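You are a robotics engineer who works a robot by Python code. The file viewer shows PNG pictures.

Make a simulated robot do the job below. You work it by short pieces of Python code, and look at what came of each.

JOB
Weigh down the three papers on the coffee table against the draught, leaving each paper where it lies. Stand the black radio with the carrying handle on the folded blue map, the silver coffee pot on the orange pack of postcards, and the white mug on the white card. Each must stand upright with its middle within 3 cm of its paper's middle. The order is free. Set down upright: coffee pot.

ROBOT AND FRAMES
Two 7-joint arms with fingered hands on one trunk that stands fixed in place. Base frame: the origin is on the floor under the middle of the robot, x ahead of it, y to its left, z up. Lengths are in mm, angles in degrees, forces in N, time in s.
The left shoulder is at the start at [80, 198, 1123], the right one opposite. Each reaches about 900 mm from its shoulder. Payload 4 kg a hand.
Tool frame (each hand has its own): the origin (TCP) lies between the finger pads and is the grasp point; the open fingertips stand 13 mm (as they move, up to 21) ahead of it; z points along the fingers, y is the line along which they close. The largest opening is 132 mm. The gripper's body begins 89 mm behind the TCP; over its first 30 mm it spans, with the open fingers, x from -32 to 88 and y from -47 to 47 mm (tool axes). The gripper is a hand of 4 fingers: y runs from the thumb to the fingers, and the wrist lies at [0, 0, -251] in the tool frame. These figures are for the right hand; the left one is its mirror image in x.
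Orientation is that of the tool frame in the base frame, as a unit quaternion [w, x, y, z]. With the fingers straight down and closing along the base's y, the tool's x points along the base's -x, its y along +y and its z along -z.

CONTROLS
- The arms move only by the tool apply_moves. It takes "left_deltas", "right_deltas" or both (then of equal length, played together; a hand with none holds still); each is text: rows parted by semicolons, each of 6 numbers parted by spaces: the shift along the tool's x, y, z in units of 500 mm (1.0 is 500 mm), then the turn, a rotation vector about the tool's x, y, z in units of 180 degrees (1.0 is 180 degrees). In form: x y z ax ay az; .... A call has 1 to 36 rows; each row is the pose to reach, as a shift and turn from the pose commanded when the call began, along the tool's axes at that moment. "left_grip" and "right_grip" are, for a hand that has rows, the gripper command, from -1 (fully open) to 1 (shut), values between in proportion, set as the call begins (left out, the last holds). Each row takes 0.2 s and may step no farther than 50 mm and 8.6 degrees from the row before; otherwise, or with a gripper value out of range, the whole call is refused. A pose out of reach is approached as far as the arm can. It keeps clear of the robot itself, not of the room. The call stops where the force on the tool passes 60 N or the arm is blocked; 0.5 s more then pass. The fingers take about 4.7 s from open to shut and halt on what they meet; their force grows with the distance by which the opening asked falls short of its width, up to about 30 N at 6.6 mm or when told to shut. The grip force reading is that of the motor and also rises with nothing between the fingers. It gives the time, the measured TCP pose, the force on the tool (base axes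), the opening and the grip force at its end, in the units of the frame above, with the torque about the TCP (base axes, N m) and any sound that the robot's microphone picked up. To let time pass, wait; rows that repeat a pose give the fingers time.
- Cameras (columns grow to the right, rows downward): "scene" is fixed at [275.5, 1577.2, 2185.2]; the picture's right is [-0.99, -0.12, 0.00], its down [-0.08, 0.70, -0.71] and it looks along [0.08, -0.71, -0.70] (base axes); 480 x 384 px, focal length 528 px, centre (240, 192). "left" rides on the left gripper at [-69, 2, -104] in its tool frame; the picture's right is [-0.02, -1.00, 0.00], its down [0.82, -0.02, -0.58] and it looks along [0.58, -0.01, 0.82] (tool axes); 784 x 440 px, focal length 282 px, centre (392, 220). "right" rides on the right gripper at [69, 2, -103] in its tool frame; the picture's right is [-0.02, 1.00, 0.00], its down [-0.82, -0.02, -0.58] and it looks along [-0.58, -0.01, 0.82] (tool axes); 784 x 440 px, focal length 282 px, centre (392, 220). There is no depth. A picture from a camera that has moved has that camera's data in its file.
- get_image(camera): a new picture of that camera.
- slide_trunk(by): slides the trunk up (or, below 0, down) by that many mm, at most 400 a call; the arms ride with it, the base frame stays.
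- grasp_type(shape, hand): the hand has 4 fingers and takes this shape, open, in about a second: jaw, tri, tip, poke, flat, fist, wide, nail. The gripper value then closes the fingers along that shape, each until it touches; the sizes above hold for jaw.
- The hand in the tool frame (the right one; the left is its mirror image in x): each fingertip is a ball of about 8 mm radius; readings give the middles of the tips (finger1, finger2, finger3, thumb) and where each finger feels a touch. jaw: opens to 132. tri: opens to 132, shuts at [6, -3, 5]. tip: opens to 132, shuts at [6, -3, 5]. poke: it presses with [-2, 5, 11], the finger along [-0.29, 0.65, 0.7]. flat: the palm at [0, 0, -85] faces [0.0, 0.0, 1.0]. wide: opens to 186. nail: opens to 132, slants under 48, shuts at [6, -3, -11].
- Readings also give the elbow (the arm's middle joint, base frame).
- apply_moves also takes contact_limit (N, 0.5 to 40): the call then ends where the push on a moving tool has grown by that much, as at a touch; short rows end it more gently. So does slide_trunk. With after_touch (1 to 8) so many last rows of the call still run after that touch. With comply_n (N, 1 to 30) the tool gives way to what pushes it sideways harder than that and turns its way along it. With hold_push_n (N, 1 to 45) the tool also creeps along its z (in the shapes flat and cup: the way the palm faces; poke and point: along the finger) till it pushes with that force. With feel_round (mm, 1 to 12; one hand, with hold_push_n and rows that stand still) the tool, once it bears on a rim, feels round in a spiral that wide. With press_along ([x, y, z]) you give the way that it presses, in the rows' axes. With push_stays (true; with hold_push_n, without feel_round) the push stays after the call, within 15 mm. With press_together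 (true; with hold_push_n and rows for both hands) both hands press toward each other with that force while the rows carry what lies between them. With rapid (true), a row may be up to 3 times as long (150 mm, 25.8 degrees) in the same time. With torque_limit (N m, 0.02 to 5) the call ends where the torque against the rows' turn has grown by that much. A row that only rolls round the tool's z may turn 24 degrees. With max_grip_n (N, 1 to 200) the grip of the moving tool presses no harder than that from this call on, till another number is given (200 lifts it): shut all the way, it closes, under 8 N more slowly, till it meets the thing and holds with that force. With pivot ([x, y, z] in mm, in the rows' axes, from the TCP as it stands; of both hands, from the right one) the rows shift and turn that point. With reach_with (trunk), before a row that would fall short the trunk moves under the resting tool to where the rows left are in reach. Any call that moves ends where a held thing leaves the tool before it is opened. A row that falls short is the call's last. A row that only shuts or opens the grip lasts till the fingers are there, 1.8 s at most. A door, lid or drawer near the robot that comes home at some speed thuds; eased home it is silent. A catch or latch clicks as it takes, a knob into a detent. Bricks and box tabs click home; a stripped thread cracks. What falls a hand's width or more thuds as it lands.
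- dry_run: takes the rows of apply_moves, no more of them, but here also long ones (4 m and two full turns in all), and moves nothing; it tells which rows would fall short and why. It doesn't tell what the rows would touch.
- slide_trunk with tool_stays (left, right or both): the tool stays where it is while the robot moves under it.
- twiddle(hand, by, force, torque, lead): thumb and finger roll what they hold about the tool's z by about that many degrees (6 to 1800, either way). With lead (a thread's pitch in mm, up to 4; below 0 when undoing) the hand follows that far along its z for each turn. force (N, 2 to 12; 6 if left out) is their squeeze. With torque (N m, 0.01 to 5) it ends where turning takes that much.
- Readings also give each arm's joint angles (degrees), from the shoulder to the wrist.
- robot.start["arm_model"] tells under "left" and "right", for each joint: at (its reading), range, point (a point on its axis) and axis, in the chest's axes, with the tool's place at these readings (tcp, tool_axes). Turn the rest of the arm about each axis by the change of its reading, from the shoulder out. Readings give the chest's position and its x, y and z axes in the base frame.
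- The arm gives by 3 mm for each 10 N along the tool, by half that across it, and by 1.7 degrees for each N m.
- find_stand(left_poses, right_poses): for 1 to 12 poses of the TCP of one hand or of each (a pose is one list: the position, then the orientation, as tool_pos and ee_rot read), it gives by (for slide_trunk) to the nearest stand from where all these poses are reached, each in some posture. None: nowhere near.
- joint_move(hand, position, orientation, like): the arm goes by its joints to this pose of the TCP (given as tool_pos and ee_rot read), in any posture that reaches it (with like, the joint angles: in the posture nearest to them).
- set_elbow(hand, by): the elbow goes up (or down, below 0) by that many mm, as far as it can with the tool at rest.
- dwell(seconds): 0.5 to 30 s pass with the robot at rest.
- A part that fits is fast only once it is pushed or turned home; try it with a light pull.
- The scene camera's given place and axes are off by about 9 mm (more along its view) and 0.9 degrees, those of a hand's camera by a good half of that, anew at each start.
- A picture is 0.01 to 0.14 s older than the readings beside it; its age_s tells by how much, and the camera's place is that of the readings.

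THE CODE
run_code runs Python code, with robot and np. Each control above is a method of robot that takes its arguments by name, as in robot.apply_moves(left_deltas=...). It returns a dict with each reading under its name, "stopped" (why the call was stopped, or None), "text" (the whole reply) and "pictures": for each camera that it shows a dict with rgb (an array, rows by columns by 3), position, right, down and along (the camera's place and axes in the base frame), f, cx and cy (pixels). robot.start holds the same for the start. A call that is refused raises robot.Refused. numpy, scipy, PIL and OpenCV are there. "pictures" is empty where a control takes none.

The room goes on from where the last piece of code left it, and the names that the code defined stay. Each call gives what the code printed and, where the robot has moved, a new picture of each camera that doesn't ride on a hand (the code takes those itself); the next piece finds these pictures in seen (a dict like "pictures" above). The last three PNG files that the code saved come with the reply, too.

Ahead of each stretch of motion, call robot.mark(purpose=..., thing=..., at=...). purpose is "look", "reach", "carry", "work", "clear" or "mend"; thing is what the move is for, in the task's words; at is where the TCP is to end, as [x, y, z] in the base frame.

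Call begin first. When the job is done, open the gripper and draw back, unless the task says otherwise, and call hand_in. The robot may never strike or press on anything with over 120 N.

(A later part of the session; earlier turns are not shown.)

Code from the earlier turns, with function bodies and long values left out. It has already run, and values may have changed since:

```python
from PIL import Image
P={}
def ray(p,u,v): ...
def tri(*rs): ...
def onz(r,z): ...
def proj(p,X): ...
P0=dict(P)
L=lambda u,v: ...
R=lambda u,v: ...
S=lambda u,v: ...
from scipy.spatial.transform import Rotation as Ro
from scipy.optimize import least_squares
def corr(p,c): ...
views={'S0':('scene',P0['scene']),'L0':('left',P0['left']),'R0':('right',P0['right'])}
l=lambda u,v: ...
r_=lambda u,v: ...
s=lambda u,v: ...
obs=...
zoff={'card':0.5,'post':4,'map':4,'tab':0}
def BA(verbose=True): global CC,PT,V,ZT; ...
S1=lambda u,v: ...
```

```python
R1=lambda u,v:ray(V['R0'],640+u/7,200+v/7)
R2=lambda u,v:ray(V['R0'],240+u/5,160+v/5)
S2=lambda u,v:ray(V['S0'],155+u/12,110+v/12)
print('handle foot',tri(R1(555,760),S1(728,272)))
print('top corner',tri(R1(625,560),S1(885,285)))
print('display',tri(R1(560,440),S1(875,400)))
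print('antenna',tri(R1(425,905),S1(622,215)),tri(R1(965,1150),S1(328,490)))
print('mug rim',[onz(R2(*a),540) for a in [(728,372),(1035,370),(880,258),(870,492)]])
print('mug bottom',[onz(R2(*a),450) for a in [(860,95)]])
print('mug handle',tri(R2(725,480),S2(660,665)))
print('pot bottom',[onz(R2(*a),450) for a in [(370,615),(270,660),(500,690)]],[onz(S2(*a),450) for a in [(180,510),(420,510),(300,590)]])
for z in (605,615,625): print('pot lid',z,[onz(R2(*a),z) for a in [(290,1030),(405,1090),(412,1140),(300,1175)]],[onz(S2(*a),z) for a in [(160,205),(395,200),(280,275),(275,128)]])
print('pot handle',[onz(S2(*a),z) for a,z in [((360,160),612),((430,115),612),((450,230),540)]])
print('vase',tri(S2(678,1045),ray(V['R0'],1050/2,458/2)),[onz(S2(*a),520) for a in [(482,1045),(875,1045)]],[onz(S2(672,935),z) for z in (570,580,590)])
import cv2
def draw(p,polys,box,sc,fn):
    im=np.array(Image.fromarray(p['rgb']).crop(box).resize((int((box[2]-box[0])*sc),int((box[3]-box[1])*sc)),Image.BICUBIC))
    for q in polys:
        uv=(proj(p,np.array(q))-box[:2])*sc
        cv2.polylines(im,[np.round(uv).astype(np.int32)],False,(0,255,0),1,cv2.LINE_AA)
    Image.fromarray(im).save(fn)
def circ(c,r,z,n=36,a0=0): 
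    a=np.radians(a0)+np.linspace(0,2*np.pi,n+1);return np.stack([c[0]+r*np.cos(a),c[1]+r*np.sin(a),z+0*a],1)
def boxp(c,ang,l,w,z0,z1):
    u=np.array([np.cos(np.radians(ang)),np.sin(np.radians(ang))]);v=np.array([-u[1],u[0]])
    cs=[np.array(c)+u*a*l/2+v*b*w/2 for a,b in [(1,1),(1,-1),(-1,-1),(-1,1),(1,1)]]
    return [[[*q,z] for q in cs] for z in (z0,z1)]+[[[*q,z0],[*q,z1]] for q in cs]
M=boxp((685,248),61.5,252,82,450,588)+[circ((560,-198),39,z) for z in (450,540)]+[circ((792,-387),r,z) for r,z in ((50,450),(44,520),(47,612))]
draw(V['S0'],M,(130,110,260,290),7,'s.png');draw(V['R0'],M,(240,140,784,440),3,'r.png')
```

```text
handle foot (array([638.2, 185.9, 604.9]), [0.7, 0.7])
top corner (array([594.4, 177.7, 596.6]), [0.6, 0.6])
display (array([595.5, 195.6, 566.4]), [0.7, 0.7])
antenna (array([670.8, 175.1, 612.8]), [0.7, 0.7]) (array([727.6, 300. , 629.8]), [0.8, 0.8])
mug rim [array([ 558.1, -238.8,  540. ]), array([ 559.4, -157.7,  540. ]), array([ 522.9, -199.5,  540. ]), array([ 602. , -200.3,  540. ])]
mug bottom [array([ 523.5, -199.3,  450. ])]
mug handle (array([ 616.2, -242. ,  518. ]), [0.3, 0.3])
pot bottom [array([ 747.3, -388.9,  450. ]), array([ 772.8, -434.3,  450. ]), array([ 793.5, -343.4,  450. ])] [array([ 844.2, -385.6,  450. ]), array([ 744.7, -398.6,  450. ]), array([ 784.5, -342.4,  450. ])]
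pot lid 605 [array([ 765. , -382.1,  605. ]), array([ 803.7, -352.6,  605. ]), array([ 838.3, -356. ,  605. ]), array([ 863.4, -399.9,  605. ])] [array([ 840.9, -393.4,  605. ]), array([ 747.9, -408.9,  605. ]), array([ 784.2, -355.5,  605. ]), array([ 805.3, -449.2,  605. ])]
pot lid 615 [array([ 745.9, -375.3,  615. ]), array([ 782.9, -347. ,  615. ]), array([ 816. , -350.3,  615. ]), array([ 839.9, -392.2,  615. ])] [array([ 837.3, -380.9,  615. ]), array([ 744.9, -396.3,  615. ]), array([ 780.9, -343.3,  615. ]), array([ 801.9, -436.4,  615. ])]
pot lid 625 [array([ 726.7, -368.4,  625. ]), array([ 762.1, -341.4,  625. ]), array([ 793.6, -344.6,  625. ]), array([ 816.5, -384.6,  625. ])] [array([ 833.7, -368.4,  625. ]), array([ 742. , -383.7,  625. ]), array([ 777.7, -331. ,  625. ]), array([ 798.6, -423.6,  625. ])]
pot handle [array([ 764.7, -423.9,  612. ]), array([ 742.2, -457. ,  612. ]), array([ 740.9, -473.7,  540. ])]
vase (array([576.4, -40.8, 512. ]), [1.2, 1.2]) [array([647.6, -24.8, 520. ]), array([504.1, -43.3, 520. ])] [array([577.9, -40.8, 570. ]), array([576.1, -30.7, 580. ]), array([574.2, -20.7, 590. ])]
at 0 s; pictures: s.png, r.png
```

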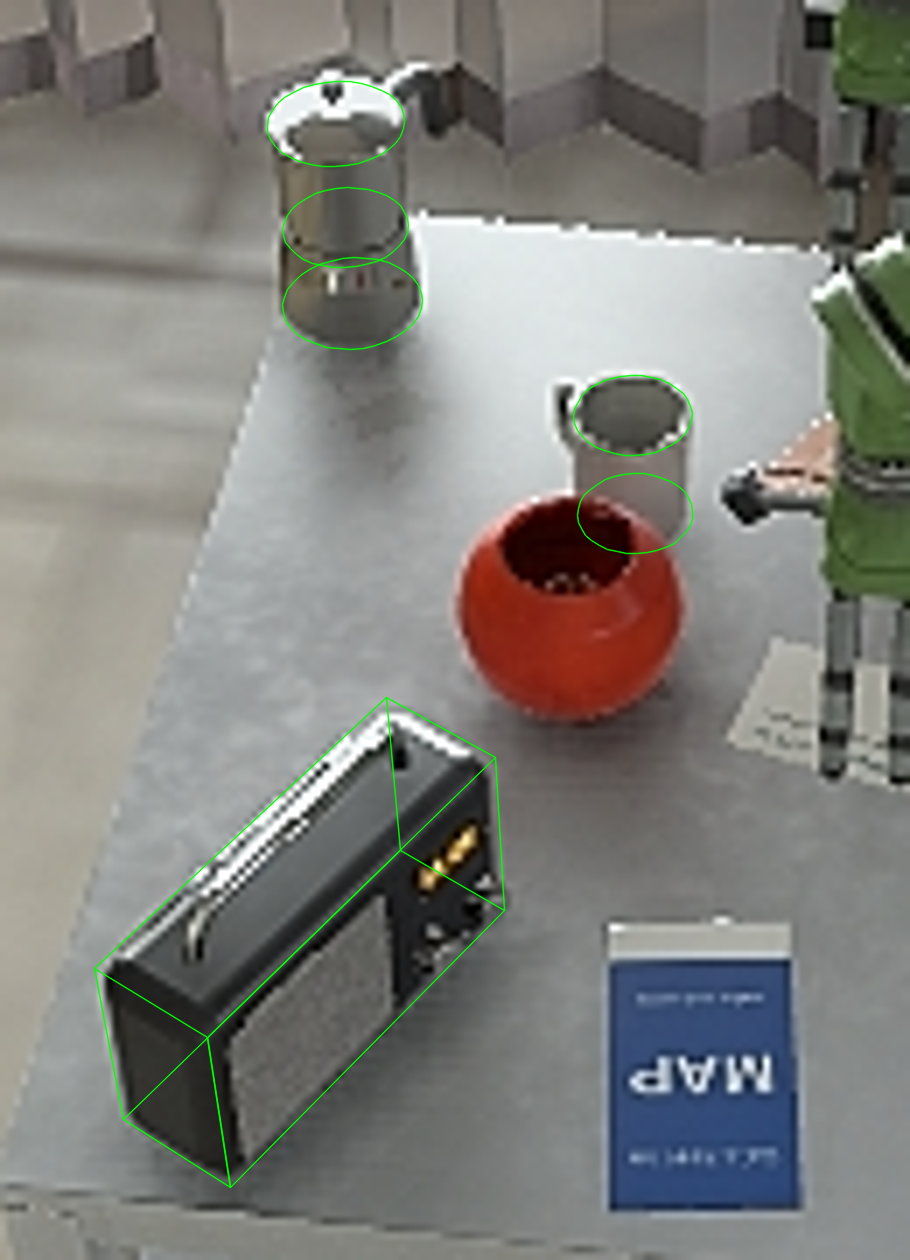

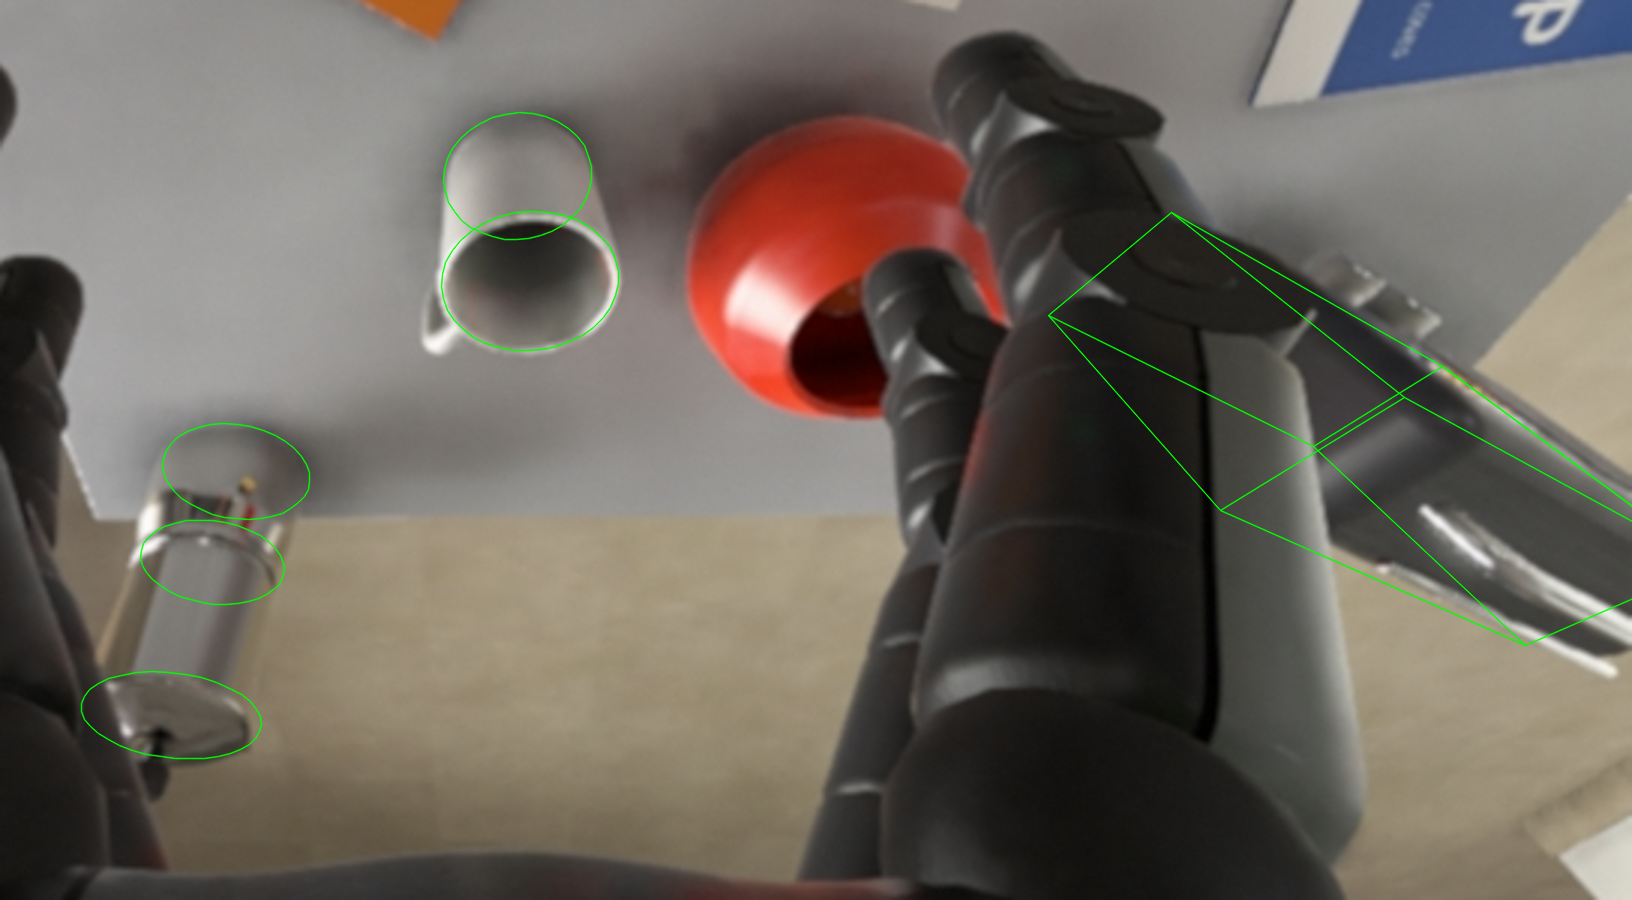

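```python
AM=robot.start['arm_model']
def fk(h,q,full=False):
    m=AM[h];Rm=np.eye(3);t=np.zeros(3);pts=[]
    for i in range(7):
        p=np.array(m['point'][i]);a=np.array(m['axis'][i]);a=a/np.linalg.norm(a)
        pts.append(Rm@p+t)
        Ri=Ro.from_rotvec(a*np.radians(q[i]-m['at'][i])).as_matrix()
        t=t+Rm@(p-Ri@p);Rm=Rm@Ri
    pos=Rm@np.array(m['tcp'])+t;Rt=Rm@np.array(m['tool_axes']).T
    return (pos,Rt,np.array(pts)) if full else (pos,Rt)
def ik(h,pos,Rt,cz,q0):
    lo,hi=np.array(AM[h]['range']).T;q0=np.clip(q0,lo+.01,hi-.01)
    tp=np.array(pos)-[2,0,cz]
    def f(q):
        p,Rr=fk(h,q);return np.r_[p-tp,np.degrees(Ro.from_matrix(Rr@Rt.T).as_rotvec())*4,0.01*(q-q0)]
    o=least_squares(f,q0,bounds=(lo,hi));return o.x.round(0),round(float(np.linalg.norm(o.fun[:6])),1)
def Rdown(yaw): return Ro.from_euler('z',yaw,degrees=True).as_matrix()@np.diag([-1.,1,-1])
def Rtilt(head,tilt,flip=False):
    M=Ro.from_euler('z',head,degrees=True).as_matrix()@Ro.from_euler('y',-tilt,degrees=True).as_matrix()@np.diag([-1.,1,-1])
    return M@np.diag([-1.,-1,1]) if flip else M
def quat(M): x,y,z,w=Ro.from_matrix(M).as_quat();return [float(w),float(x),float(y),float(z)]
def mat(q): return Ro.from_quat([q[1],q[2],q[3],q[0]]).as_matrix()
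qL=np.array(AM['left']['at']);qR=np.array(AM['right']['at'])
for cz in (1123,1050,1000,950):
    print('cz',cz)
    for yaw in (61,-119):
        print(' radio',yaw,ik('left',[680,263,625],Rdown(yaw),cz,qL),ik('left',[680,263,570],Rdown(yaw),cz,qL),'place',ik('left',[454,258,660],Rdown(yaw+25),cz,qL))
    print(' mug',ik('right',[560,-198,505],Rdown(-38),cz,qR),ik('right',[389,-27,505],Rdown(-38),cz,qR),ik('right',[389,-27,600],Rdown(-38),cz,qR))
for cz in (1000,950,900,850,800):
    for tilt in (60,75):
        print(cz,tilt,[ik('right',[790,-384,560],Rtilt(-57,tilt,True),cz,np.array(q)) for q in ([0,40,20,20,100,100,170],[0,40,20,20,100,100,-170])])
for yaw in (61,-119): print(robot.find_stand(left_poses=[[680,263,625]+quat(Rdown(yaw)),[454,258,660]+quat(Rdown(yaw+25))])['text'])
print(robot.find_stand(right_poses=[[790,-384,560]+quat(Rtilt(-57,70,True))])['text'])
```

```text
cz 1123
 radio 61 (array([  6.,  67., -12.,  19.,  26., -88., 171.]), 3.1) (array([  6.,  63., -12.,  19.,  22., -78., 167.]), 19.6) place (array([ 20., -42.,  95.,  35.,  40., -97., 172.]), 79.9)
 radio -119 (array([  6.,  67., -12.,  19.,  26., -88.,  -9.]), 3.2) (array([  6.,  63., -12.,  19.,  22., -78., -13.]), 19.6) place (array([   9.,  -15.,   49.,   76.,   55., -142.,   42.]), 0.0)
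 mug (array([  0.,  20.,  16.,  42., 152.,  94., 100.]), 0.0) (array([-29., -13.,  31.,  68., 147., 105., 124.]), 0.0) (array([-29., -16.,  36.,  83., 133., 130., 110.]), 0.0)
cz 1050
 radio 61 (array([  7.,  56.,  22.,   2.,  30., -97., 172.]), 8.3) (array([  6.,  62.,   1.,  14.,  27., -92., 172.]), 0.0) place (array([  22.,  -53.,   95.,   57.,   44., -104.,  172.]), 105.3)
 radio -119 (array([   6.,   51.,   11.,   31.,   37., -113.,    2.]), 0.0) (array([  6.,  61.,  -4.,  22.,  29., -96.,  -6.]), 0.1) place (array([   9.,  -19.,   64.,   72.,   74., -164.,   61.]), 0.0)
 mug (array([  0.,  13.,  27.,  53., 143., 113.,  91.]), 0.0) (array([-29., -16.,  36.,  79., 137., 123., 114.]), 0.0) (array([-29., -11.,  34.,  95., 109., 160.,  86.]), 0.0)
cz 1000
 radio 61 (array([   8.,   53.,   32.,    2.,   35., -105.,  172.]), 22.1) (array([  7.,  57.,  21.,   2.,  30., -96., 172.]), 6.9) place (array([  23.,  -58.,   95.,   70.,   46., -108.,  172.]), 123.1)
 radio -119 (array([   6.,   50.,   16.,   35.,   44., -125.,    9.]), 0.0) (array([   6.,   52.,   10.,   30.,   37., -112.,    1.]), 0.0) place (array([   9.,  -26.,   87.,   57.,   74., -164.,   61.]), 0.0)
 mug (array([  0.,  11.,  31.,  58., 136., 125.,  84.]), 0.0) (array([-29., -15.,  37.,  87., 127., 139., 104.]), 0.0) (array([-29., -24.,  63.,  79., 106., 164.,  83.]), 0.0)
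cz 950
 radio 61 (array([   8.,   53.,   38.,    2.,   39., -111.,  172.]), 35.8) (array([   8.,   54.,   31.,    2.,   34., -104.,  172.]), 20.7) place (array([  24.,  -63.,   95.,   81.,   48., -111.,  172.]), 141.4)
 radio -119 (array([   6.,   51.,   19.,   37.,   51., -137.,   16.]), 0.0) (array([   6.,   50.,   16.,   34.,   43., -124.,    8.]), 0.0) place (array([   9.,  -28.,   95.,   54.,   74., -164.,   61.]), 19.5)
 mug (array([  0.,  11.,  34.,  63., 127., 139.,  75.]), 0.0) (array([-29., -11.,  34.,  95., 106., 164.,  83.]), 0.0) (array([-29., -33.,  87.,  64., 106., 164.,  83.]), 0.0)
1000 60 [(array([ 14.,  46., -12., 102.,  89., 164., 172.]), 367.0), (array([  1.,  62., -12.,  19.,  97.,  56., -11.]), 17.4)]
1000 75 [(array([ 28.,  37., -12.,  93., 164.,  97., 172.]), 405.7), (array([ -0.,  57., -12.,  19.,  76.,  58.,   6.]), 31.3)]
950 60 [(array([ 13.,  48., -12., 103.,  87., 164., 172.]), 344.5), (array([  0.,  65., -11.,  20.,  99.,  62., -18.]), 0.3)]
950 75 [(array([ 11.,  47., -12., 110.,  85., 164., 172.]), 368.1), (array([ -1.,  61., -12.,  19.,  76.,  63.,   0.]), 11.7)]
900 60 [(array([ 11.,  51., -12., 105.,  84., 164., 172.]), 323.4), (array([  0.,  50.,   4.,  36., 104.,  72., -38.]), 0.0)]
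900 75 [(array([ 10.,  49., -12., 111.,  82., 164., 172.]), 346.0), (array([ -2.,  52.,  -3.,  30.,  83.,  67., -16.]), 0.0)]
850 60 [(array([ 10.,  54., -12., 105.,  81., 164., 172.]), 303.7), (array([  0.,  47.,  10.,  41., 106.,  79., -48.]), 0.0)]
850 75 [(array([  9.,  52., -12., 112.,  80., 164., 172.]), 325.1), (array([ -2.,  45.,   6.,  41.,  89.,  71., -30.]), 0.0)]
800 60 [(array([  9.,  56., -12., 106.,  78., 164., 172.]), 285.4), (array([  0.,  47.,  15.,  44., 106.,  85., -56.]), 0.0)]
800 75 [(array([  8.,  55., -12., 112.,  77., 164., 172.]), 305.6), (array([ -2.,  42.,  11.,  46.,  92.,  75., -41.]), 0.0)]
by: None
by: None
by: -400.0
at 0 s; pictures: scene
```

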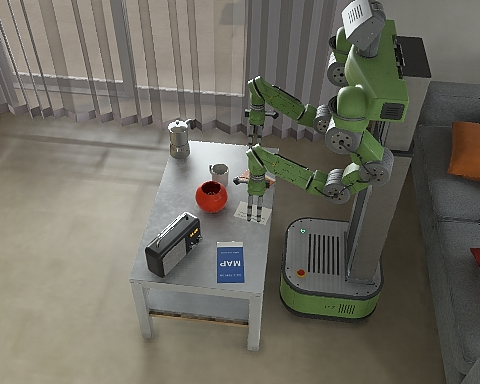

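```python
from scipy.spatial.transform import Slerp
ST=dict(robot.start)
CMD={h:(np.array(ST[h+'_tool_pos'],float),mat(ST[h+'_ee_rot'])) for h in ('left','right')}
def rows(h,poses):
    p0,R0=CMD[h];out=[]
    for p,Rm in poses:
        d=R0.T@(np.array(p)-p0)/500;a=Ro.from_matrix(R0.T@Rm).as_rotvec()/np.pi
        out.append(' '.join('%.5f'%v for v in np.r_[d,a]))
    return '; '.join(out)
for z in (570,625,660):
    for yaw in (61,-119):
        print(z,yaw,robot.find_stand(left_poses=[[680,263,z]+quat(Rdown(yaw))])['text'],robot.find_stand(left_poses=[[454,258,z]+quat(Rdown(yaw+25))])['text'])
print(robot.dry_run(left_deltas=rows('left',[([520,200,700],Rdown(-60)),([680,263,690],Rdown(-119)),([680,263,625],Rdown(-119)),([680,263,570],Rdown(-119)),([454,258,660],Rdown(-95))]))['text'])
for tilt in (60,70,80):
  for hd in (-30,-45,-57):
    print(tilt,hd,robot.find_stand(right_poses=[[790,-384,560]+quat(Rtilt(hd,tilt,True))])['text'])
```

```text
570 61 by: -300.0 by: 0.0
570 -119 by: -300.0 by: 0.0
625 61 by: -200.0 by: 0.0
625 -119 by: -200.0 by: 0.0
660 61 by: -200.0 by: 0.0
660 -119 by: -200.0 by: 0.0
left hand would fall short: row 3, 4 (row 3: the arm is stretched; short by 8.0 mm and 0.0 degrees; another posture of the arm reaches the last pose; with reach_with the robot looks for a place from which the rows are in reach)
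left fingertips at the last pose, as now bent (base frame): [[526.0, 233.0, 656.0], [529.0, 268.0, 656.0], [382.0, 281.0, 656.0], [379.0, 246.0, 655.0]]
60 -30 by: -400.0
60 -45 by: -400.0
60 -57 by: -400.0
70 -30 by: -400.0
70 -45 by: -400.0
70 -57 by: -400.0
80 -30 by: -400.0
80 -45 by: -500.0
80 -57 by: -500.0
at 0 s; pictures: scene
```

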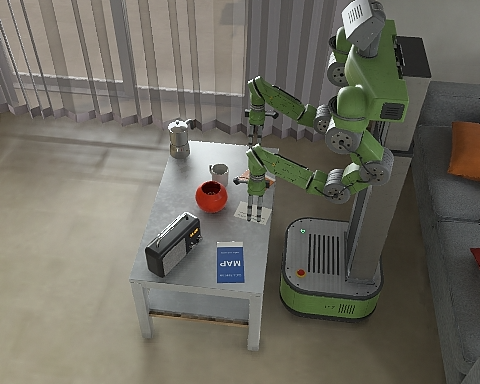

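```python
from scipy.interpolate import PchipInterpolator
def path(h,wps,v=40,w=7.5,ease=2.0):
    ps=[CMD[h][0]]+[np.array(p,float) for p,_ in wps];Rs=[CMD[h][1]]+[Rm for _,Rm in wps]
    seg=[max(np.linalg.norm(ps[i+1]-ps[i])/v,np.degrees(Ro.from_matrix(Rs[i].T@Rs[i+1]).magnitude())/w,1e-3) for i in range(len(ps)-1)]
    t=np.r_[0,np.cumsum(seg)];sp=PchipInterpolator(t,np.array(ps));sl=Slerp(t,Ro.from_matrix(Rs))
    tt=np.linspace(0,t[-1],600);pp=sp(tt);rr=sl(tt)
    ds=np.maximum(np.linalg.norm(np.diff(pp,axis=0),axis=1)/v,np.degrees((rr[:-1].inv()*rr[1:]).magnitude())/w)+1e-9
    sc=np.r_[0,np.cumsum(ds)];n=1
    while True:
        k=np.arange(n);wt=np.minimum(1,np.minimum((k+1)/(ease+1),(n-k)/(ease+1)))
        if wt.sum()>=sc[-1]:break
        n+=1
    ts=np.clip(np.interp(np.cumsum(wt)/wt.sum()*sc[-1],sc,tt),0,t[-1])
    return [(sp(x),sl(x).as_matrix()) for x in ts]
def sync(r,hs=('left','right')):
    for h in hs:
        if h+'_tool_pos' in r: CMD[h]=(np.array(r[h+'_tool_pos'],float),mat(r[h+'_ee_rot']))
def show(r,hs):
    print('t',r.get('time_s'),'stopped',r['stopped'],'chest',r.get('chest position'))
    for ln in r['text'].split('\n'):
        if any(ln.startswith(h) for h in hs) or not ln.startswith(('left','right','chest','time','trunk')): print('  ',ln)
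def go(left=None,right=None,dry=False,**kw):
    a={};n=max(len(left or []),len(right or []))
    for h,ps in (('left',left),('right',right)):
        if ps: a[h+'_deltas']=rows(h,ps+[ps[-1]]*(n-len(ps)))
    if dry: print(n,'rows',robot.dry_run(**a)['text']);return
    r=robot.apply_moves(**a,**kw);ST.update(r)
    for h,ps in (('left',left),('right',right)):
        if ps:
            CMD[h]=(np.array(ps[-1][0]),ps[-1][1])
            if r['stopped']: sync(r,[h])
    show(r,[h for h,ps in (('left',left),('right',right)) if ps]);return r
def snap(c,name,fn=None,polys=(),box=None,sc=2):
    p=robot.get_image(camera=c)['pictures'][c];views[name]=(c,p);V[name]=corr(p,CC[c])
    H,W=p['rgb'].shape[:2];draw(V[name],polys,box or (0,0,W,H),sc,fn or name+'.png');return V[name]
pl=path('left',[([500,195,735],Rdown(-55)),([680,263,775],Rdown(-119))])
d=robot.dry_run(left_deltas=rows('left',pl));print(len(pl),d['text'])
if 'fall short' not in d['text'] or 'no row' in d['text']:
    robot.mark(purpose='reach',thing='black radio',at=[680,263,775])
    go(left=pl);snap('left','L1')
```

```text
18 every row is in reach
left fingertips at the last pose, as now bent (base frame): [[736.0, 210.0, 771.0], [753.0, 242.0, 771.0], [624.0, 314.0, 771.0], [606.0, 282.0, 771.0]]
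t 4.6 stopped None chest [3.1, 0.6, 1124.4]
   left_tool_pos: [679.1, 261.9, 774.0]
   left_ee_rot: [0.002, 0.862, 0.507, 0.0]
   left_ft_force: [-0.2, 0.2, -0.1]
   left_moment: [0.0, -0.02, 0.02]
   left_grip_width: 131.9
   left_grip_force: 0.1
   left_shape: jaw
   left_fingertips: [[-17.8, 73.6, 5.0], [18.5, 74.3, 5.2], [17.7, -73.3, 4.7], [-18.3, -73.7, 4.8]]
   left_joint angles: [6.2, 48.5, 20.3, 35.8, 48.3, -131.6, 12.8]
   left_elbow: [375.4, 228.3, 987.2]
   left joints allow a turn about the tool's z of: [190.0, -170.0]
at 5 s; pictures: scene, L1.png
```

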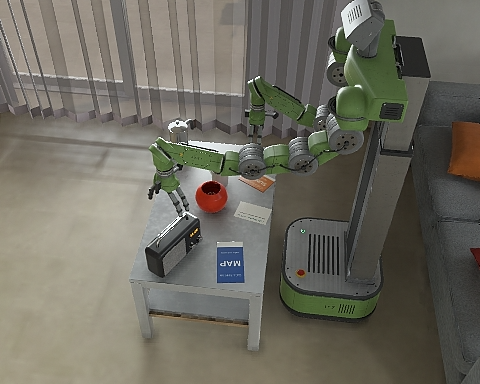

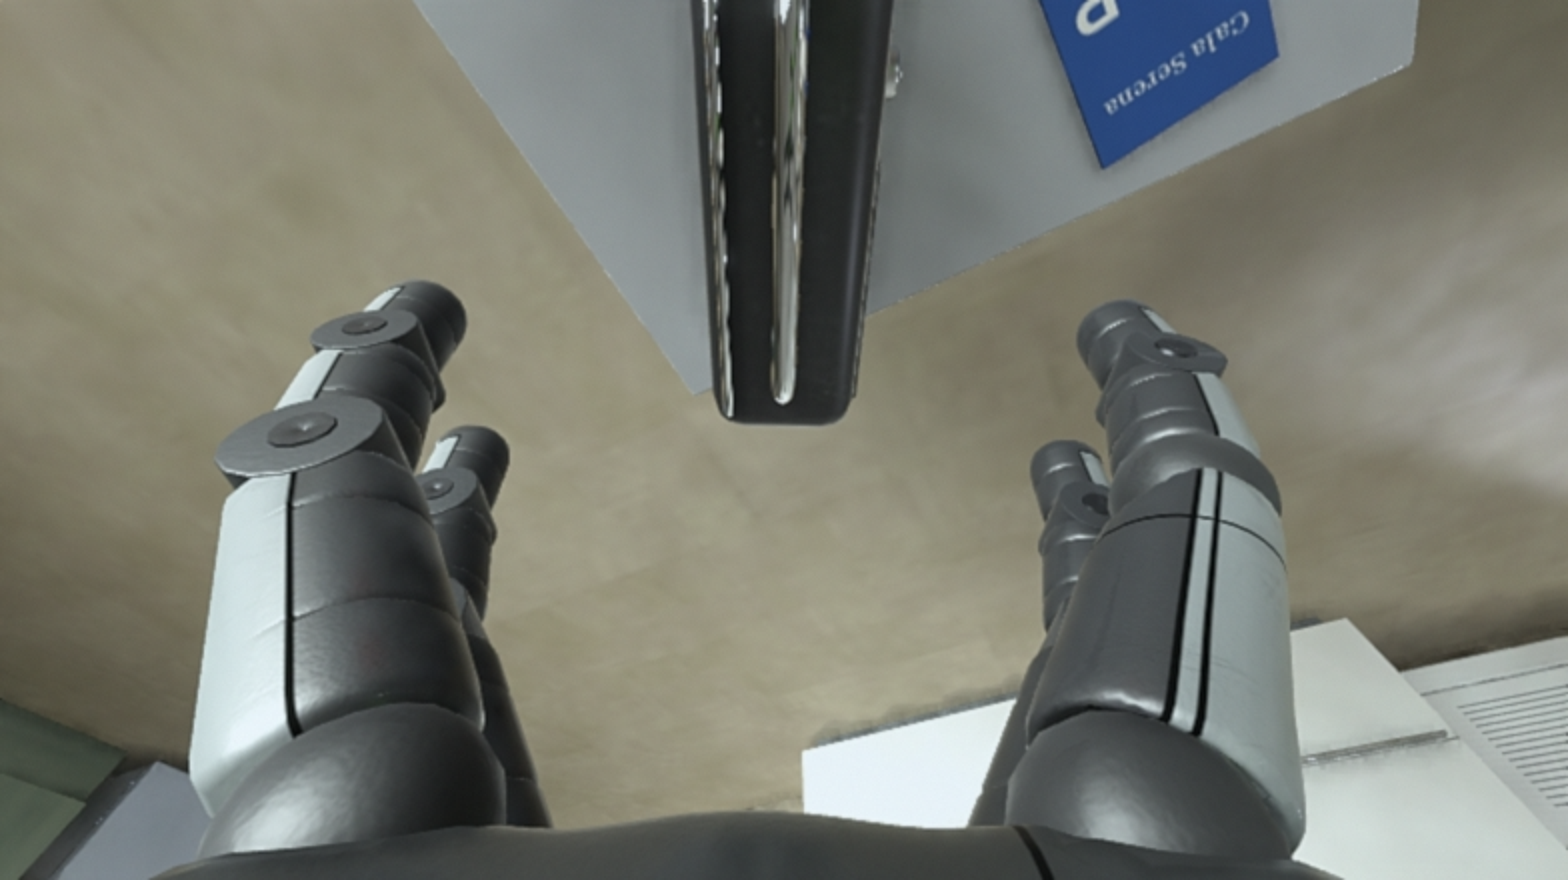

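```python
l1=lambda u,v:('L1',u/2,v/2)
obs['map3'].append(l1(1104,168));obs['map4'].append(l1(1279,55));obs['tab1'].append(l1(1412,63));obs['tab2'].append(l1(695,394))
views['S1']=('scene',seen['scene'])
BA()
L1=lambda u,v:ray(V['L1'],u/2,v/2)
u61=np.array([np.cos(np.radians(61)),np.sin(np.radians(61)),0]);v61=np.array([-u61[1],u61[0],0])
def loc(X): d=X-[680,263,0];return np.round([d@u61,d@v61,d[2]],1)
print('handle',[loc(onz(L1(*a),632)) for a in [(774,5),(809,5),(772,200),(803,200),(772,385),(796,385),(783,404)]])
print('body',[loc(onz(L1(*a),594)) for a in [(692,5),(893,5),(712,390),(851,390),(783,424)]])
print('ant',[loc(onz(L1(*a),z)) for a,z in [((711,5),617),((729,415),630)]])
S1=lambda u,v:ray(V['S0'],135+u/14,200+v/14)
for a in [(520,370),(400,485),(650,245),(320,660),(728,272),(330,560)]:
    o,d=S1(*a);t=-((o-[680,263,0])@v61)/(d@v61);print(a,loc(o+t*d))
draw(V['S1'],[[PT[k+str(i)] for i in (1,2,3,4,1)] for k in ('card','post','map')],(130,150,290,290),8,'s.png')
```

```text
cost 9.97909769229057 ZT 450.1321167894846
[[ 0.96 -0.12  3.8  -0.18  0.48 -0.47]
 [ 1.62  1.21 -0.09 -0.15 -0.14 -0.12]
 [-0.43 -3.74 -3.87  0.25 -0.05 -0.14]]
card1 [323.   36.4 450.6] [[0.2, 0.4], [-0.1, 0.1], [-0.3, 0.4]]
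card2 [467.6   2.4 450.7] [[-0.4, -0.2], [-0.1, 0.6]]
card3 [445.1 -93.5 450.6] [[-0.1, -0.0], [-0.2, 0.1], [0.2, 0.1]]
card4 [300.6 -59.5 450.6] [[0.0, -0.1], [0.2, 0.1]]
post1 [ 350.1 -161.1  452.8] [[0.5, 0.0], [0.5, -0.2]]
post2 [ 475.7 -238.3  454.1] [[0.0, -0.0]]
post3 [ 423.  -328.   454.1] [[-0.0, 0.0]]
post4 [ 297.7 -247.6  454.2] [[-0.4, -0.2], [-0.0, -0.9]]
map1 [410.7 145.9 453.7] [[0.1, -0.3], [0.2, -0.3], [-0.1, -0.2]]
map2 [518.6 161.6 454.4] [[-0.1, -0.0], [0.0, 0.1]]
map3 [487.6 366.3 453.9] [[0.1, -0.2], [-0.0, 0.2]]
map4 [380.2 350.9 453.6] [[0.3, 0.1], [-0.1, -0.5], [0.1, 0.7]]
tab1 [304.8 393.8 450.1] [[-0.5, -0.0], [0.1, 0.2], [-0.2, -0.6]]
tab2 [837.1 389.7 450.1] [[-0.0, -0.1], [0.1, 0.1]]
tab3 [ 834.6 -497.3  450.1] [[-0.0, -0.0]]
tab4 [ 297.7 -490.1  450.1] [[-0.0, 0.0]]
potknob [ 786.4 -387.2  642.8] [[-0.1, 0.1], [0.0, 0.2]]
mugrim [ 555.3 -199.   541.5] [[-0.0, 0.1], [0.1, 0.1]]
card [384.1 -28.6 450.7]
post [ 386.6 -243.7  453.8]
map [449.3 256.2 453.9]
handle [array([-79.9,  -5.5, 632. ]), array([-80.2,   6.7, 632. ]), array([-16. ,  -5.6, 632. ]), array([-16.3,   7.2, 632. ]), array([ 71.7,  -4.7, 632. ]), array([ 71.4,   7.3, 632. ]), array([ 82.8,   1.1, 632. ])]
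body [array([-80.7, -39.2, 594. ]), array([-82.4,  41.3, 594. ]), array([ 97.8, -40.5, 594. ]), array([ 95.7,  40.7, 594. ]), array([120.6,   1.5, 594. ])]
ant [array([-80. , -29.1, 617. ]), array([ 91.6, -27.2, 630. ])]
(520, 370) [ -6.8   0.  639.2]
(400, 485) [ 43.2   0.  637.5]
(650, 245) [-62.6   0.  641.2]
(320, 660) [ 81.2   0.  599.7]
(728, 272) [-93.3   0.  602.6]
(330, 560) [ 72.2   0.  633.7]
at 5 s; pictures: s.png
```

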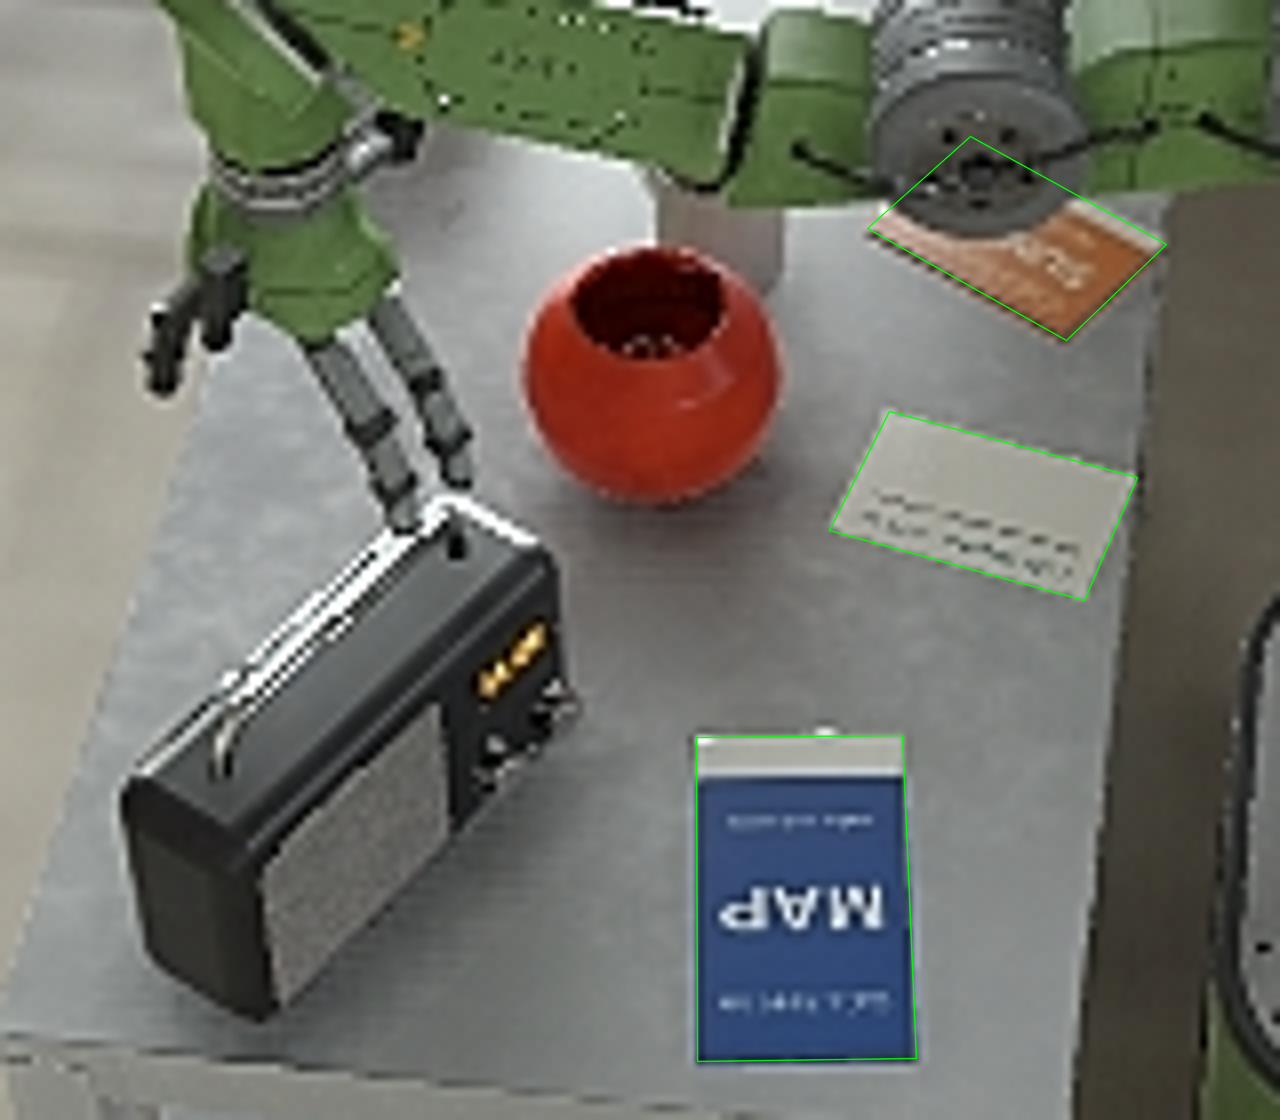

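```python
robot.mark(purpose='reach',thing='black radio',at=[677,259,576])
r=robot.slide_trunk(by=-130);ST.update(r);sync(r);show(r,['left'])
if not r['stopped']:
    go(left=path('left',[([677,259,576],Rdown(-119))],v=25,ease=1),left_grip=-0.75)
snap('left','L2')
```

```text
t 6.7 stopped None chest [2.8, -0.5, 994.7]
   left_tool_pos: [679.8, 261.5, 644.5]
   left_ee_rot: [0.001, 0.862, 0.507, 0.0]
   left_ft_force: [-0.4, 0.4, 0.1]
   left_moment: [0.02, 0.01, 0.0]
   left_grip_width: 131.9
   left_grip_force: 0.1
   left_shape: jaw
   left_fingertips: [[-17.8, 73.6, 5.0], [18.5, 74.3, 5.2], [17.7, -73.3, 4.7], [-18.3, -73.7, 4.8]]
   left_joint angles: [6.2, 49.4, 17.0, 38.8, 49.0, -132.6, 13.5]
   left_elbow: [370.8, 227.5, 852.1]
t 7.9 stopped None chest [3.0, -0.5, 994.6]
   left_tool_pos: [675.7, 260.9, 576.0]
   left_ee_rot: [-0.003, 0.862, 0.507, 0.0]
   left_ft_force: [0.5, -0.3, 0.0]
   left_moment: [-0.01, 0.01, -0.01]
   left_grip_width: 108.3
   left_grip_force: 0.2
   left_shape: jaw
   left_fingertips: [[-18.0, 58.2, 7.6], [18.1, 58.1, 7.3], [17.6, -58.1, 7.1], [-18.1, -60.8, 7.3]]
   left_joint angles: [5.9, 49.9, 8.8, 37.7, 39.9, -118.8, 5.2]
   left_elbow: [371.0, 230.3, 833.7]
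   left joints allow a turn about the tool's z of: [180.0, -170.0]
at 8 s; pictures: scene, L2.png
```

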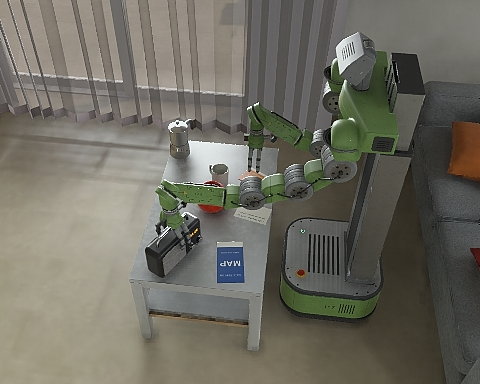

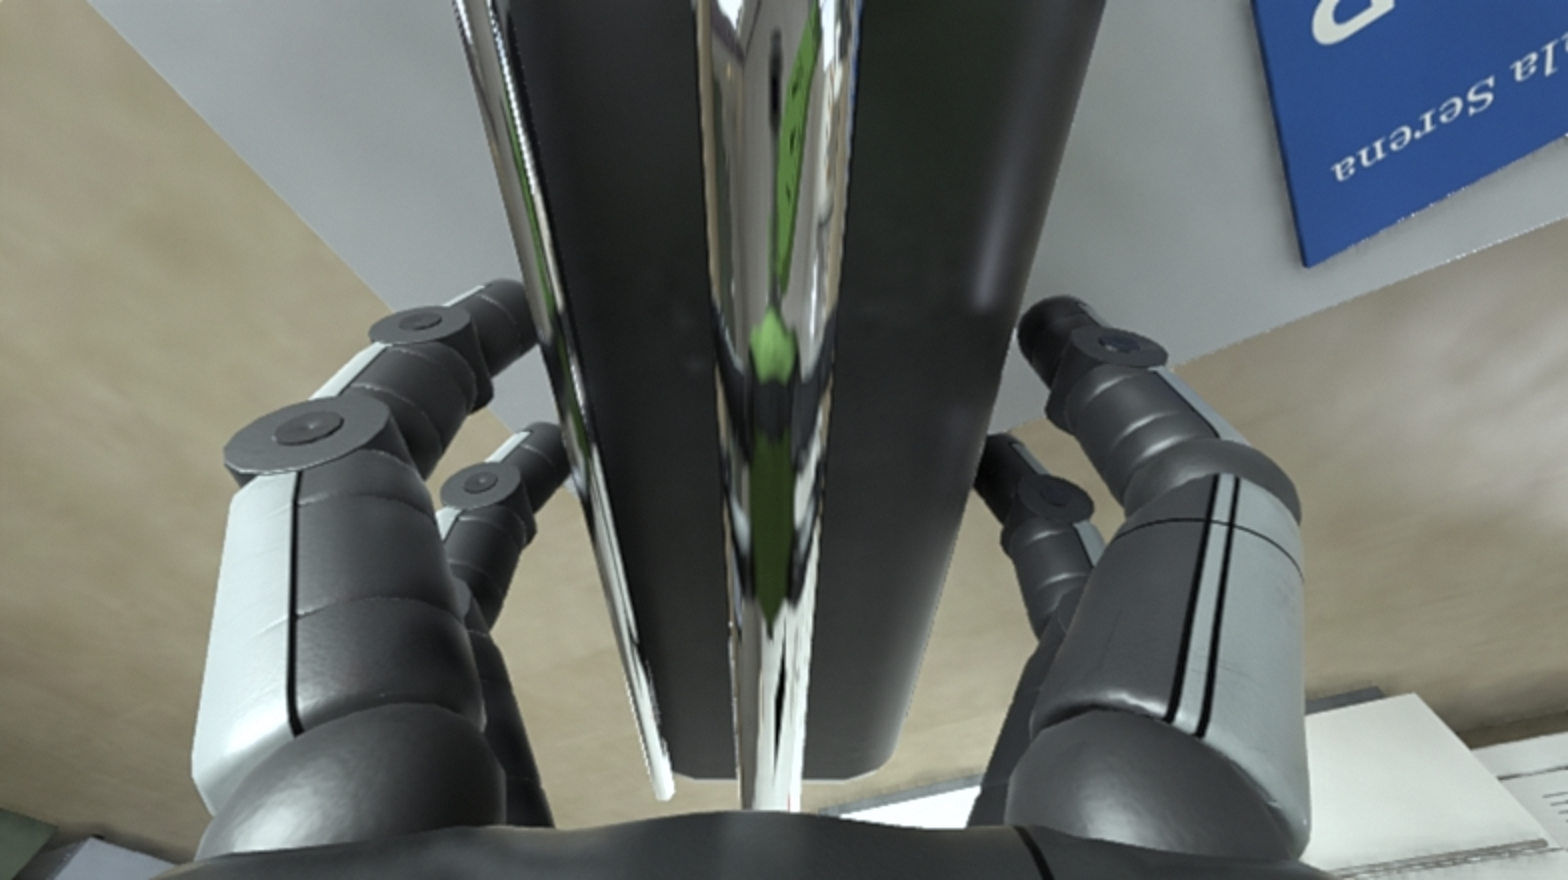

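```python
r=go(left=[CMD['left']],left_grip=1)
```

```text
t 10.4 stopped None chest [3.1, -0.5, 994.6]
   left_tool_pos: [676.2, 260.8, 575.7]
   left_ee_rot: [-0.002, 0.862, 0.507, 0.0]
   left_ft_force: [0.6, 0.0, 0.4]
   left_mean force: [0.23, -0.12, 0.05]
   left_moment: [0.0, 0.0, 0.03]
   left_grip_width: 77.6
   left_grip_force: 29.9
   left_shape: jaw
   left_fingertips: [[-18.1, 47.4, 5.1], [18.2, 45.9, 5.1], [17.8, -49.3, 5.1], [-18.4, -47.7, 5.2]]
   left_touch: [[-17.3, 41.4, 5.1], [18.6, 41.6, 5.2], [17.7, -43.0, 5.4], [-18.7, -43.5, 4.8]]
   left_joint angles: [5.9, 50.0, 8.7, 37.6, 39.9, -118.6, 5.1]
   left_elbow: [371.0, 230.3, 833.7]
   left joints allow a turn about the tool's z of: [180.0, -170.0]
at 10 s; pictures: scene
```

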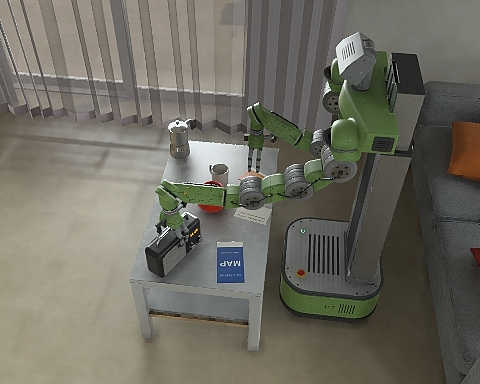

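```python
robot.mark(purpose='carry',thing='black radio',at=[450,257,580])
r=go(left=path('left',[([675,259,616],Rdown(-119))],v=15,ease=1))
if not r['stopped'] and r['left_ft_force'][2]<-2 and r['left_grip_width']>74:
    pl=path('left',[([450,257,612],Rdown(-94))],v=25,w=4)
    d=robot.dry_run(left_deltas=rows('left',pl));print(d['text'])
    if 'every row' in d['text']: go(left=pl)
snap('left','L3',polys=[[PT['map'+str(i)] for i in (1,2,3,4,1)]])
```

```text
t 11.8 stopped None chest [4.6, 0.8, 996.6]
   left_tool_pos: [674.2, 259.6, 615.5]
   left_ee_rot: [-0.002, 0.862, 0.507, 0.0]
   left_ft_force: [-0.4, 0.6, -10.4]
   left_moment: [0.01, -0.07, 0.02]
   left_grip_width: 77.6
   left_grip_force: 30.2
   left_shape: jaw
   left_fingertips: [[-18.1, 47.4, 5.1], [18.2, 45.9, 5.1], [17.8, -49.3, 5.1], [-18.4, -47.7, 5.2]]
   left_touch: [[-18.9, 42.5, 4.8], [17.6, 42.1, 5.2], [17.7, -44.1, 5.3], [-17.9, -44.2, 5.8]]
   left_joint angles: [5.9, 47.2, 16.2, 39.3, 45.8, -128.5, 11.0]
   left_elbow: [369.4, 226.0, 839.4]
   left joints allow a turn about the tool's z of: [180.0, -170.0]
every row is in reach
left fingertips at the last pose, as now bent (base frame): [[495.0, 236.0, 608.0], [497.0, 272.0, 608.0], [402.0, 279.0, 608.0], [401.0, 243.0, 607.0]]
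t 14.9 stopped None chest [3.1, 0.3, 995.6]
   left_tool_pos: [449.6, 257.6, 612.2]
   left_ee_rot: [-0.002, 0.73, 0.683, 0.0]
   left_ft_force: [0.6, 0.5, -10.2]
   left_moment: [0.03, -0.03, 0.0]
   left_grip_width: 77.6
   left_grip_force: 29.4
   left_shape: jaw
   left_fingertips: [[-18.1, 47.4, 5.1], [18.2, 45.9, 5.1], [17.8, -49.3, 5.1], [-18.4, -47.7, 5.2]]
   left_touch: [[-18.1, 42.8, 4.9], [17.8, 42.0, 5.4], [18.5, -44.3, 5.3], [-18.0, -43.8, 5.1]]
   left_joint angles: [9.0, -23.4, 73.0, 67.2, 69.6, -159.2, 56.9]
   left_elbow: [164.3, 213.0, 761.0]
   left joints allow a turn about the tool's z of: [230.0, -130.0]
at 15 s; pictures: scene, L3.png
```

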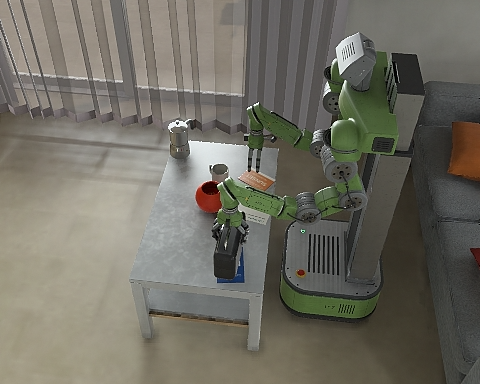

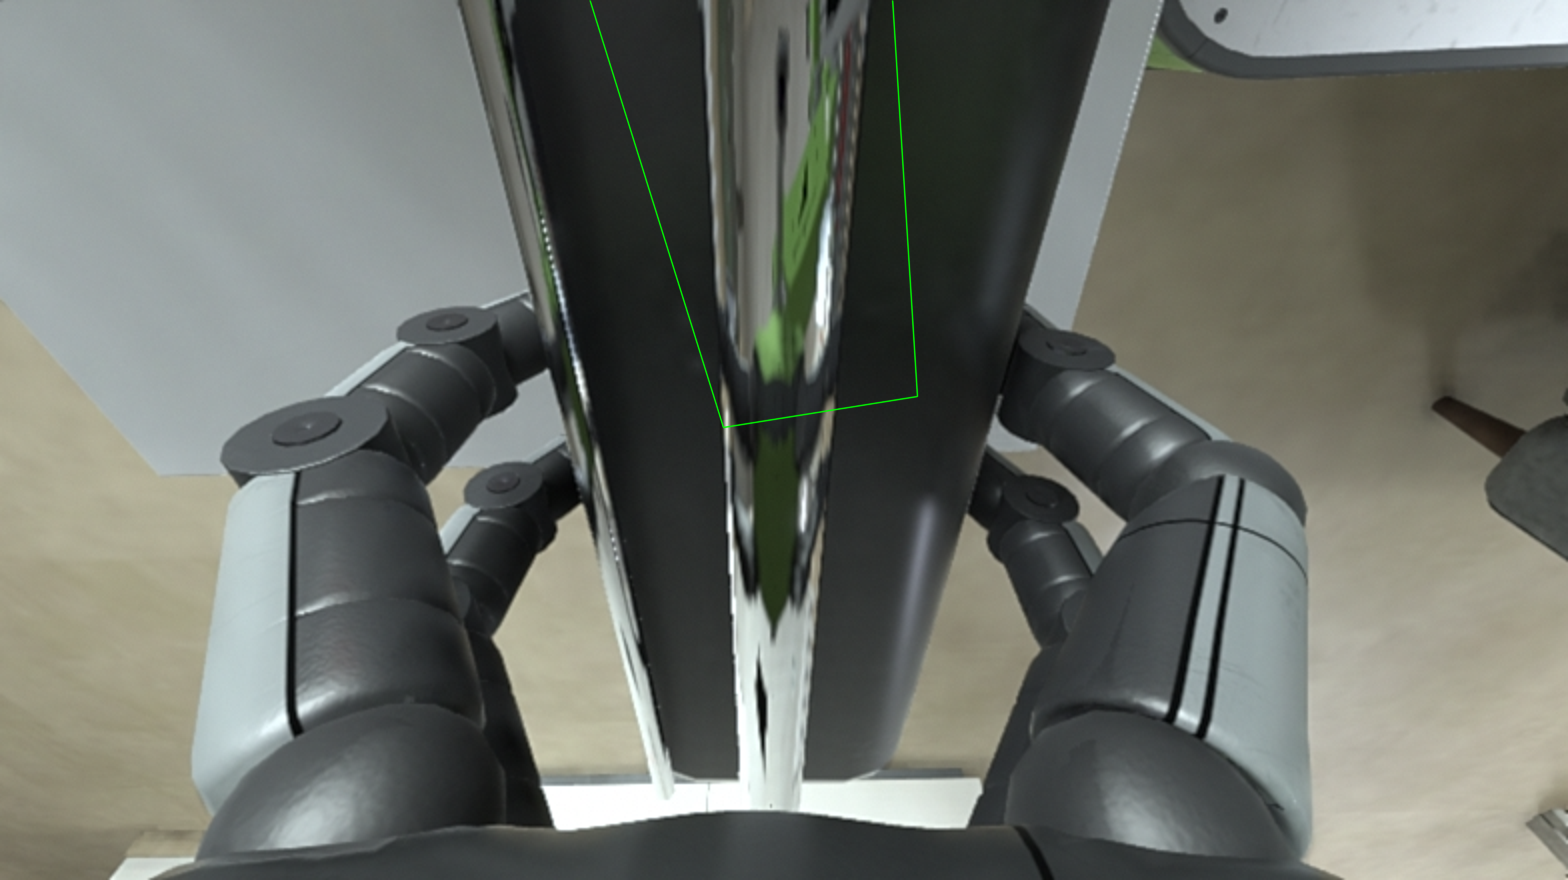

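```python
r=go(left=[(np.array([450,257,z]),Rdown(-94)) for z in (607,602,597,592,588,585,582.5,580.5,579,577.5,576,574.5)],contact_limit=7)
```

```text
t 17.7 stopped stopped in row 12 (left hand): the force on the tool changed by as much as was asked; the commanded pose now lies on the row's line, as far along as the tool got chest [2.2, 1.9, 995.9]
   left_tool_pos: [449.1, 256.6, 581.4]
   left_ee_rot: [-0.002, 0.73, 0.683, 0.0]
   left_ft_force: [-0.4, 0.9, -9.4]
   left_moment: [0.0, 0.01, -0.02]
   left_grip_width: 77.6
   left_grip_force: 30.4
   left_shape: jaw
   left_fingertips: [[-18.1, 47.4, 5.1], [18.2, 45.9, 5.1], [17.8, -49.3, 5.1], [-18.4, -47.7, 5.2]]
   left_touch: [[-18.2, 42.4, 4.8], [17.8, 41.7, 5.2], [17.9, -44.0, 4.6], [-17.5, -43.7, 4.3]]
   left_joint angles: [9.1, -24.4, 70.2, 66.2, 58.8, -146.6, 46.0]
   left_elbow: [153.4, 207.9, 754.2]
   left joints allow a turn about the tool's z of: [230.0, -140.0]
   stopped in row 12 (left hand): the force on the tool changed by as much as was asked; the commanded pose now lies on the row's line, as far along as the tool got
at 18 s; pictures: scene
```

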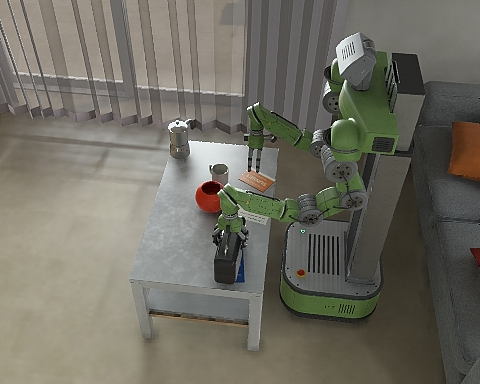

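```python
robot.mark(purpose='clear',thing='black radio',at=[430,540,730])
r=go(left=[CMD['left']],left_grip=-0.8)
pl=path('left',[([452,262,650],Rdown(-94)),([470,330,705],Rdown(-92)),([430,540,730],Rdown(-70))],v=35)
pr=path('right',[([556,-199,610],Rdown(-45))],v=25,w=5)
go(left=pl,right=pr,dry=True)
snap('right','R1',polys=[circ(PT['mugrim'],40,541.5)])
```

```text
t 19.3 stopped None chest [2.6, 0.9, 994.7]
   left_tool_pos: [448.8, 256.6, 581.7]
   left_ee_rot: [-0.002, 0.73, 0.683, 0.0]
   left_ft_force: [-0.3, 0.3, 0.2]
   left_mean force: [-0.08, -0.12, -1.67]
   left_moment: [0.02, 0.01, -0.01]
   left_grip_width: 118.5
   left_grip_force: 0.1
   left_shape: jaw
   left_fingertips: [[-18.6, 66.8, 5.9], [18.0, 68.0, 6.3], [17.8, -66.8, 5.3], [-17.8, -67.6, 4.9]]
   left_joint angles: [9.1, -24.4, 70.2, 66.1, 58.7, -146.5, 46.0]
   left_elbow: [153.4, 207.9, 754.2]
   left joints allow a turn about the tool's z of: [230.0, -140.0]
13 rows left hand would fall short: row 6 (row 6: joint 3, 6 at its end (1 is at the shoulder); short by 35.0 mm and 2.0 degrees; another posture of the arm reaches the last pose; with reach_with the robot looks for a place from which the rows are in reach)
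left fingertips at the last pose, as now bent (base frame): [[500.0, 547.0, 723.0], [489.0, 581.0, 723.0], [362.0, 535.0, 723.0], [373.0, 501.0, 723.0]]
right fingertips at the last pose, as now bent (base frame): [[596.0, -135.0, 606.0], [621.0, -160.0, 606.0], [517.0, -265.0, 606.0], [491.0, -240.0, 606.0]]
at 19 s; pictures: scene, R1.png
```

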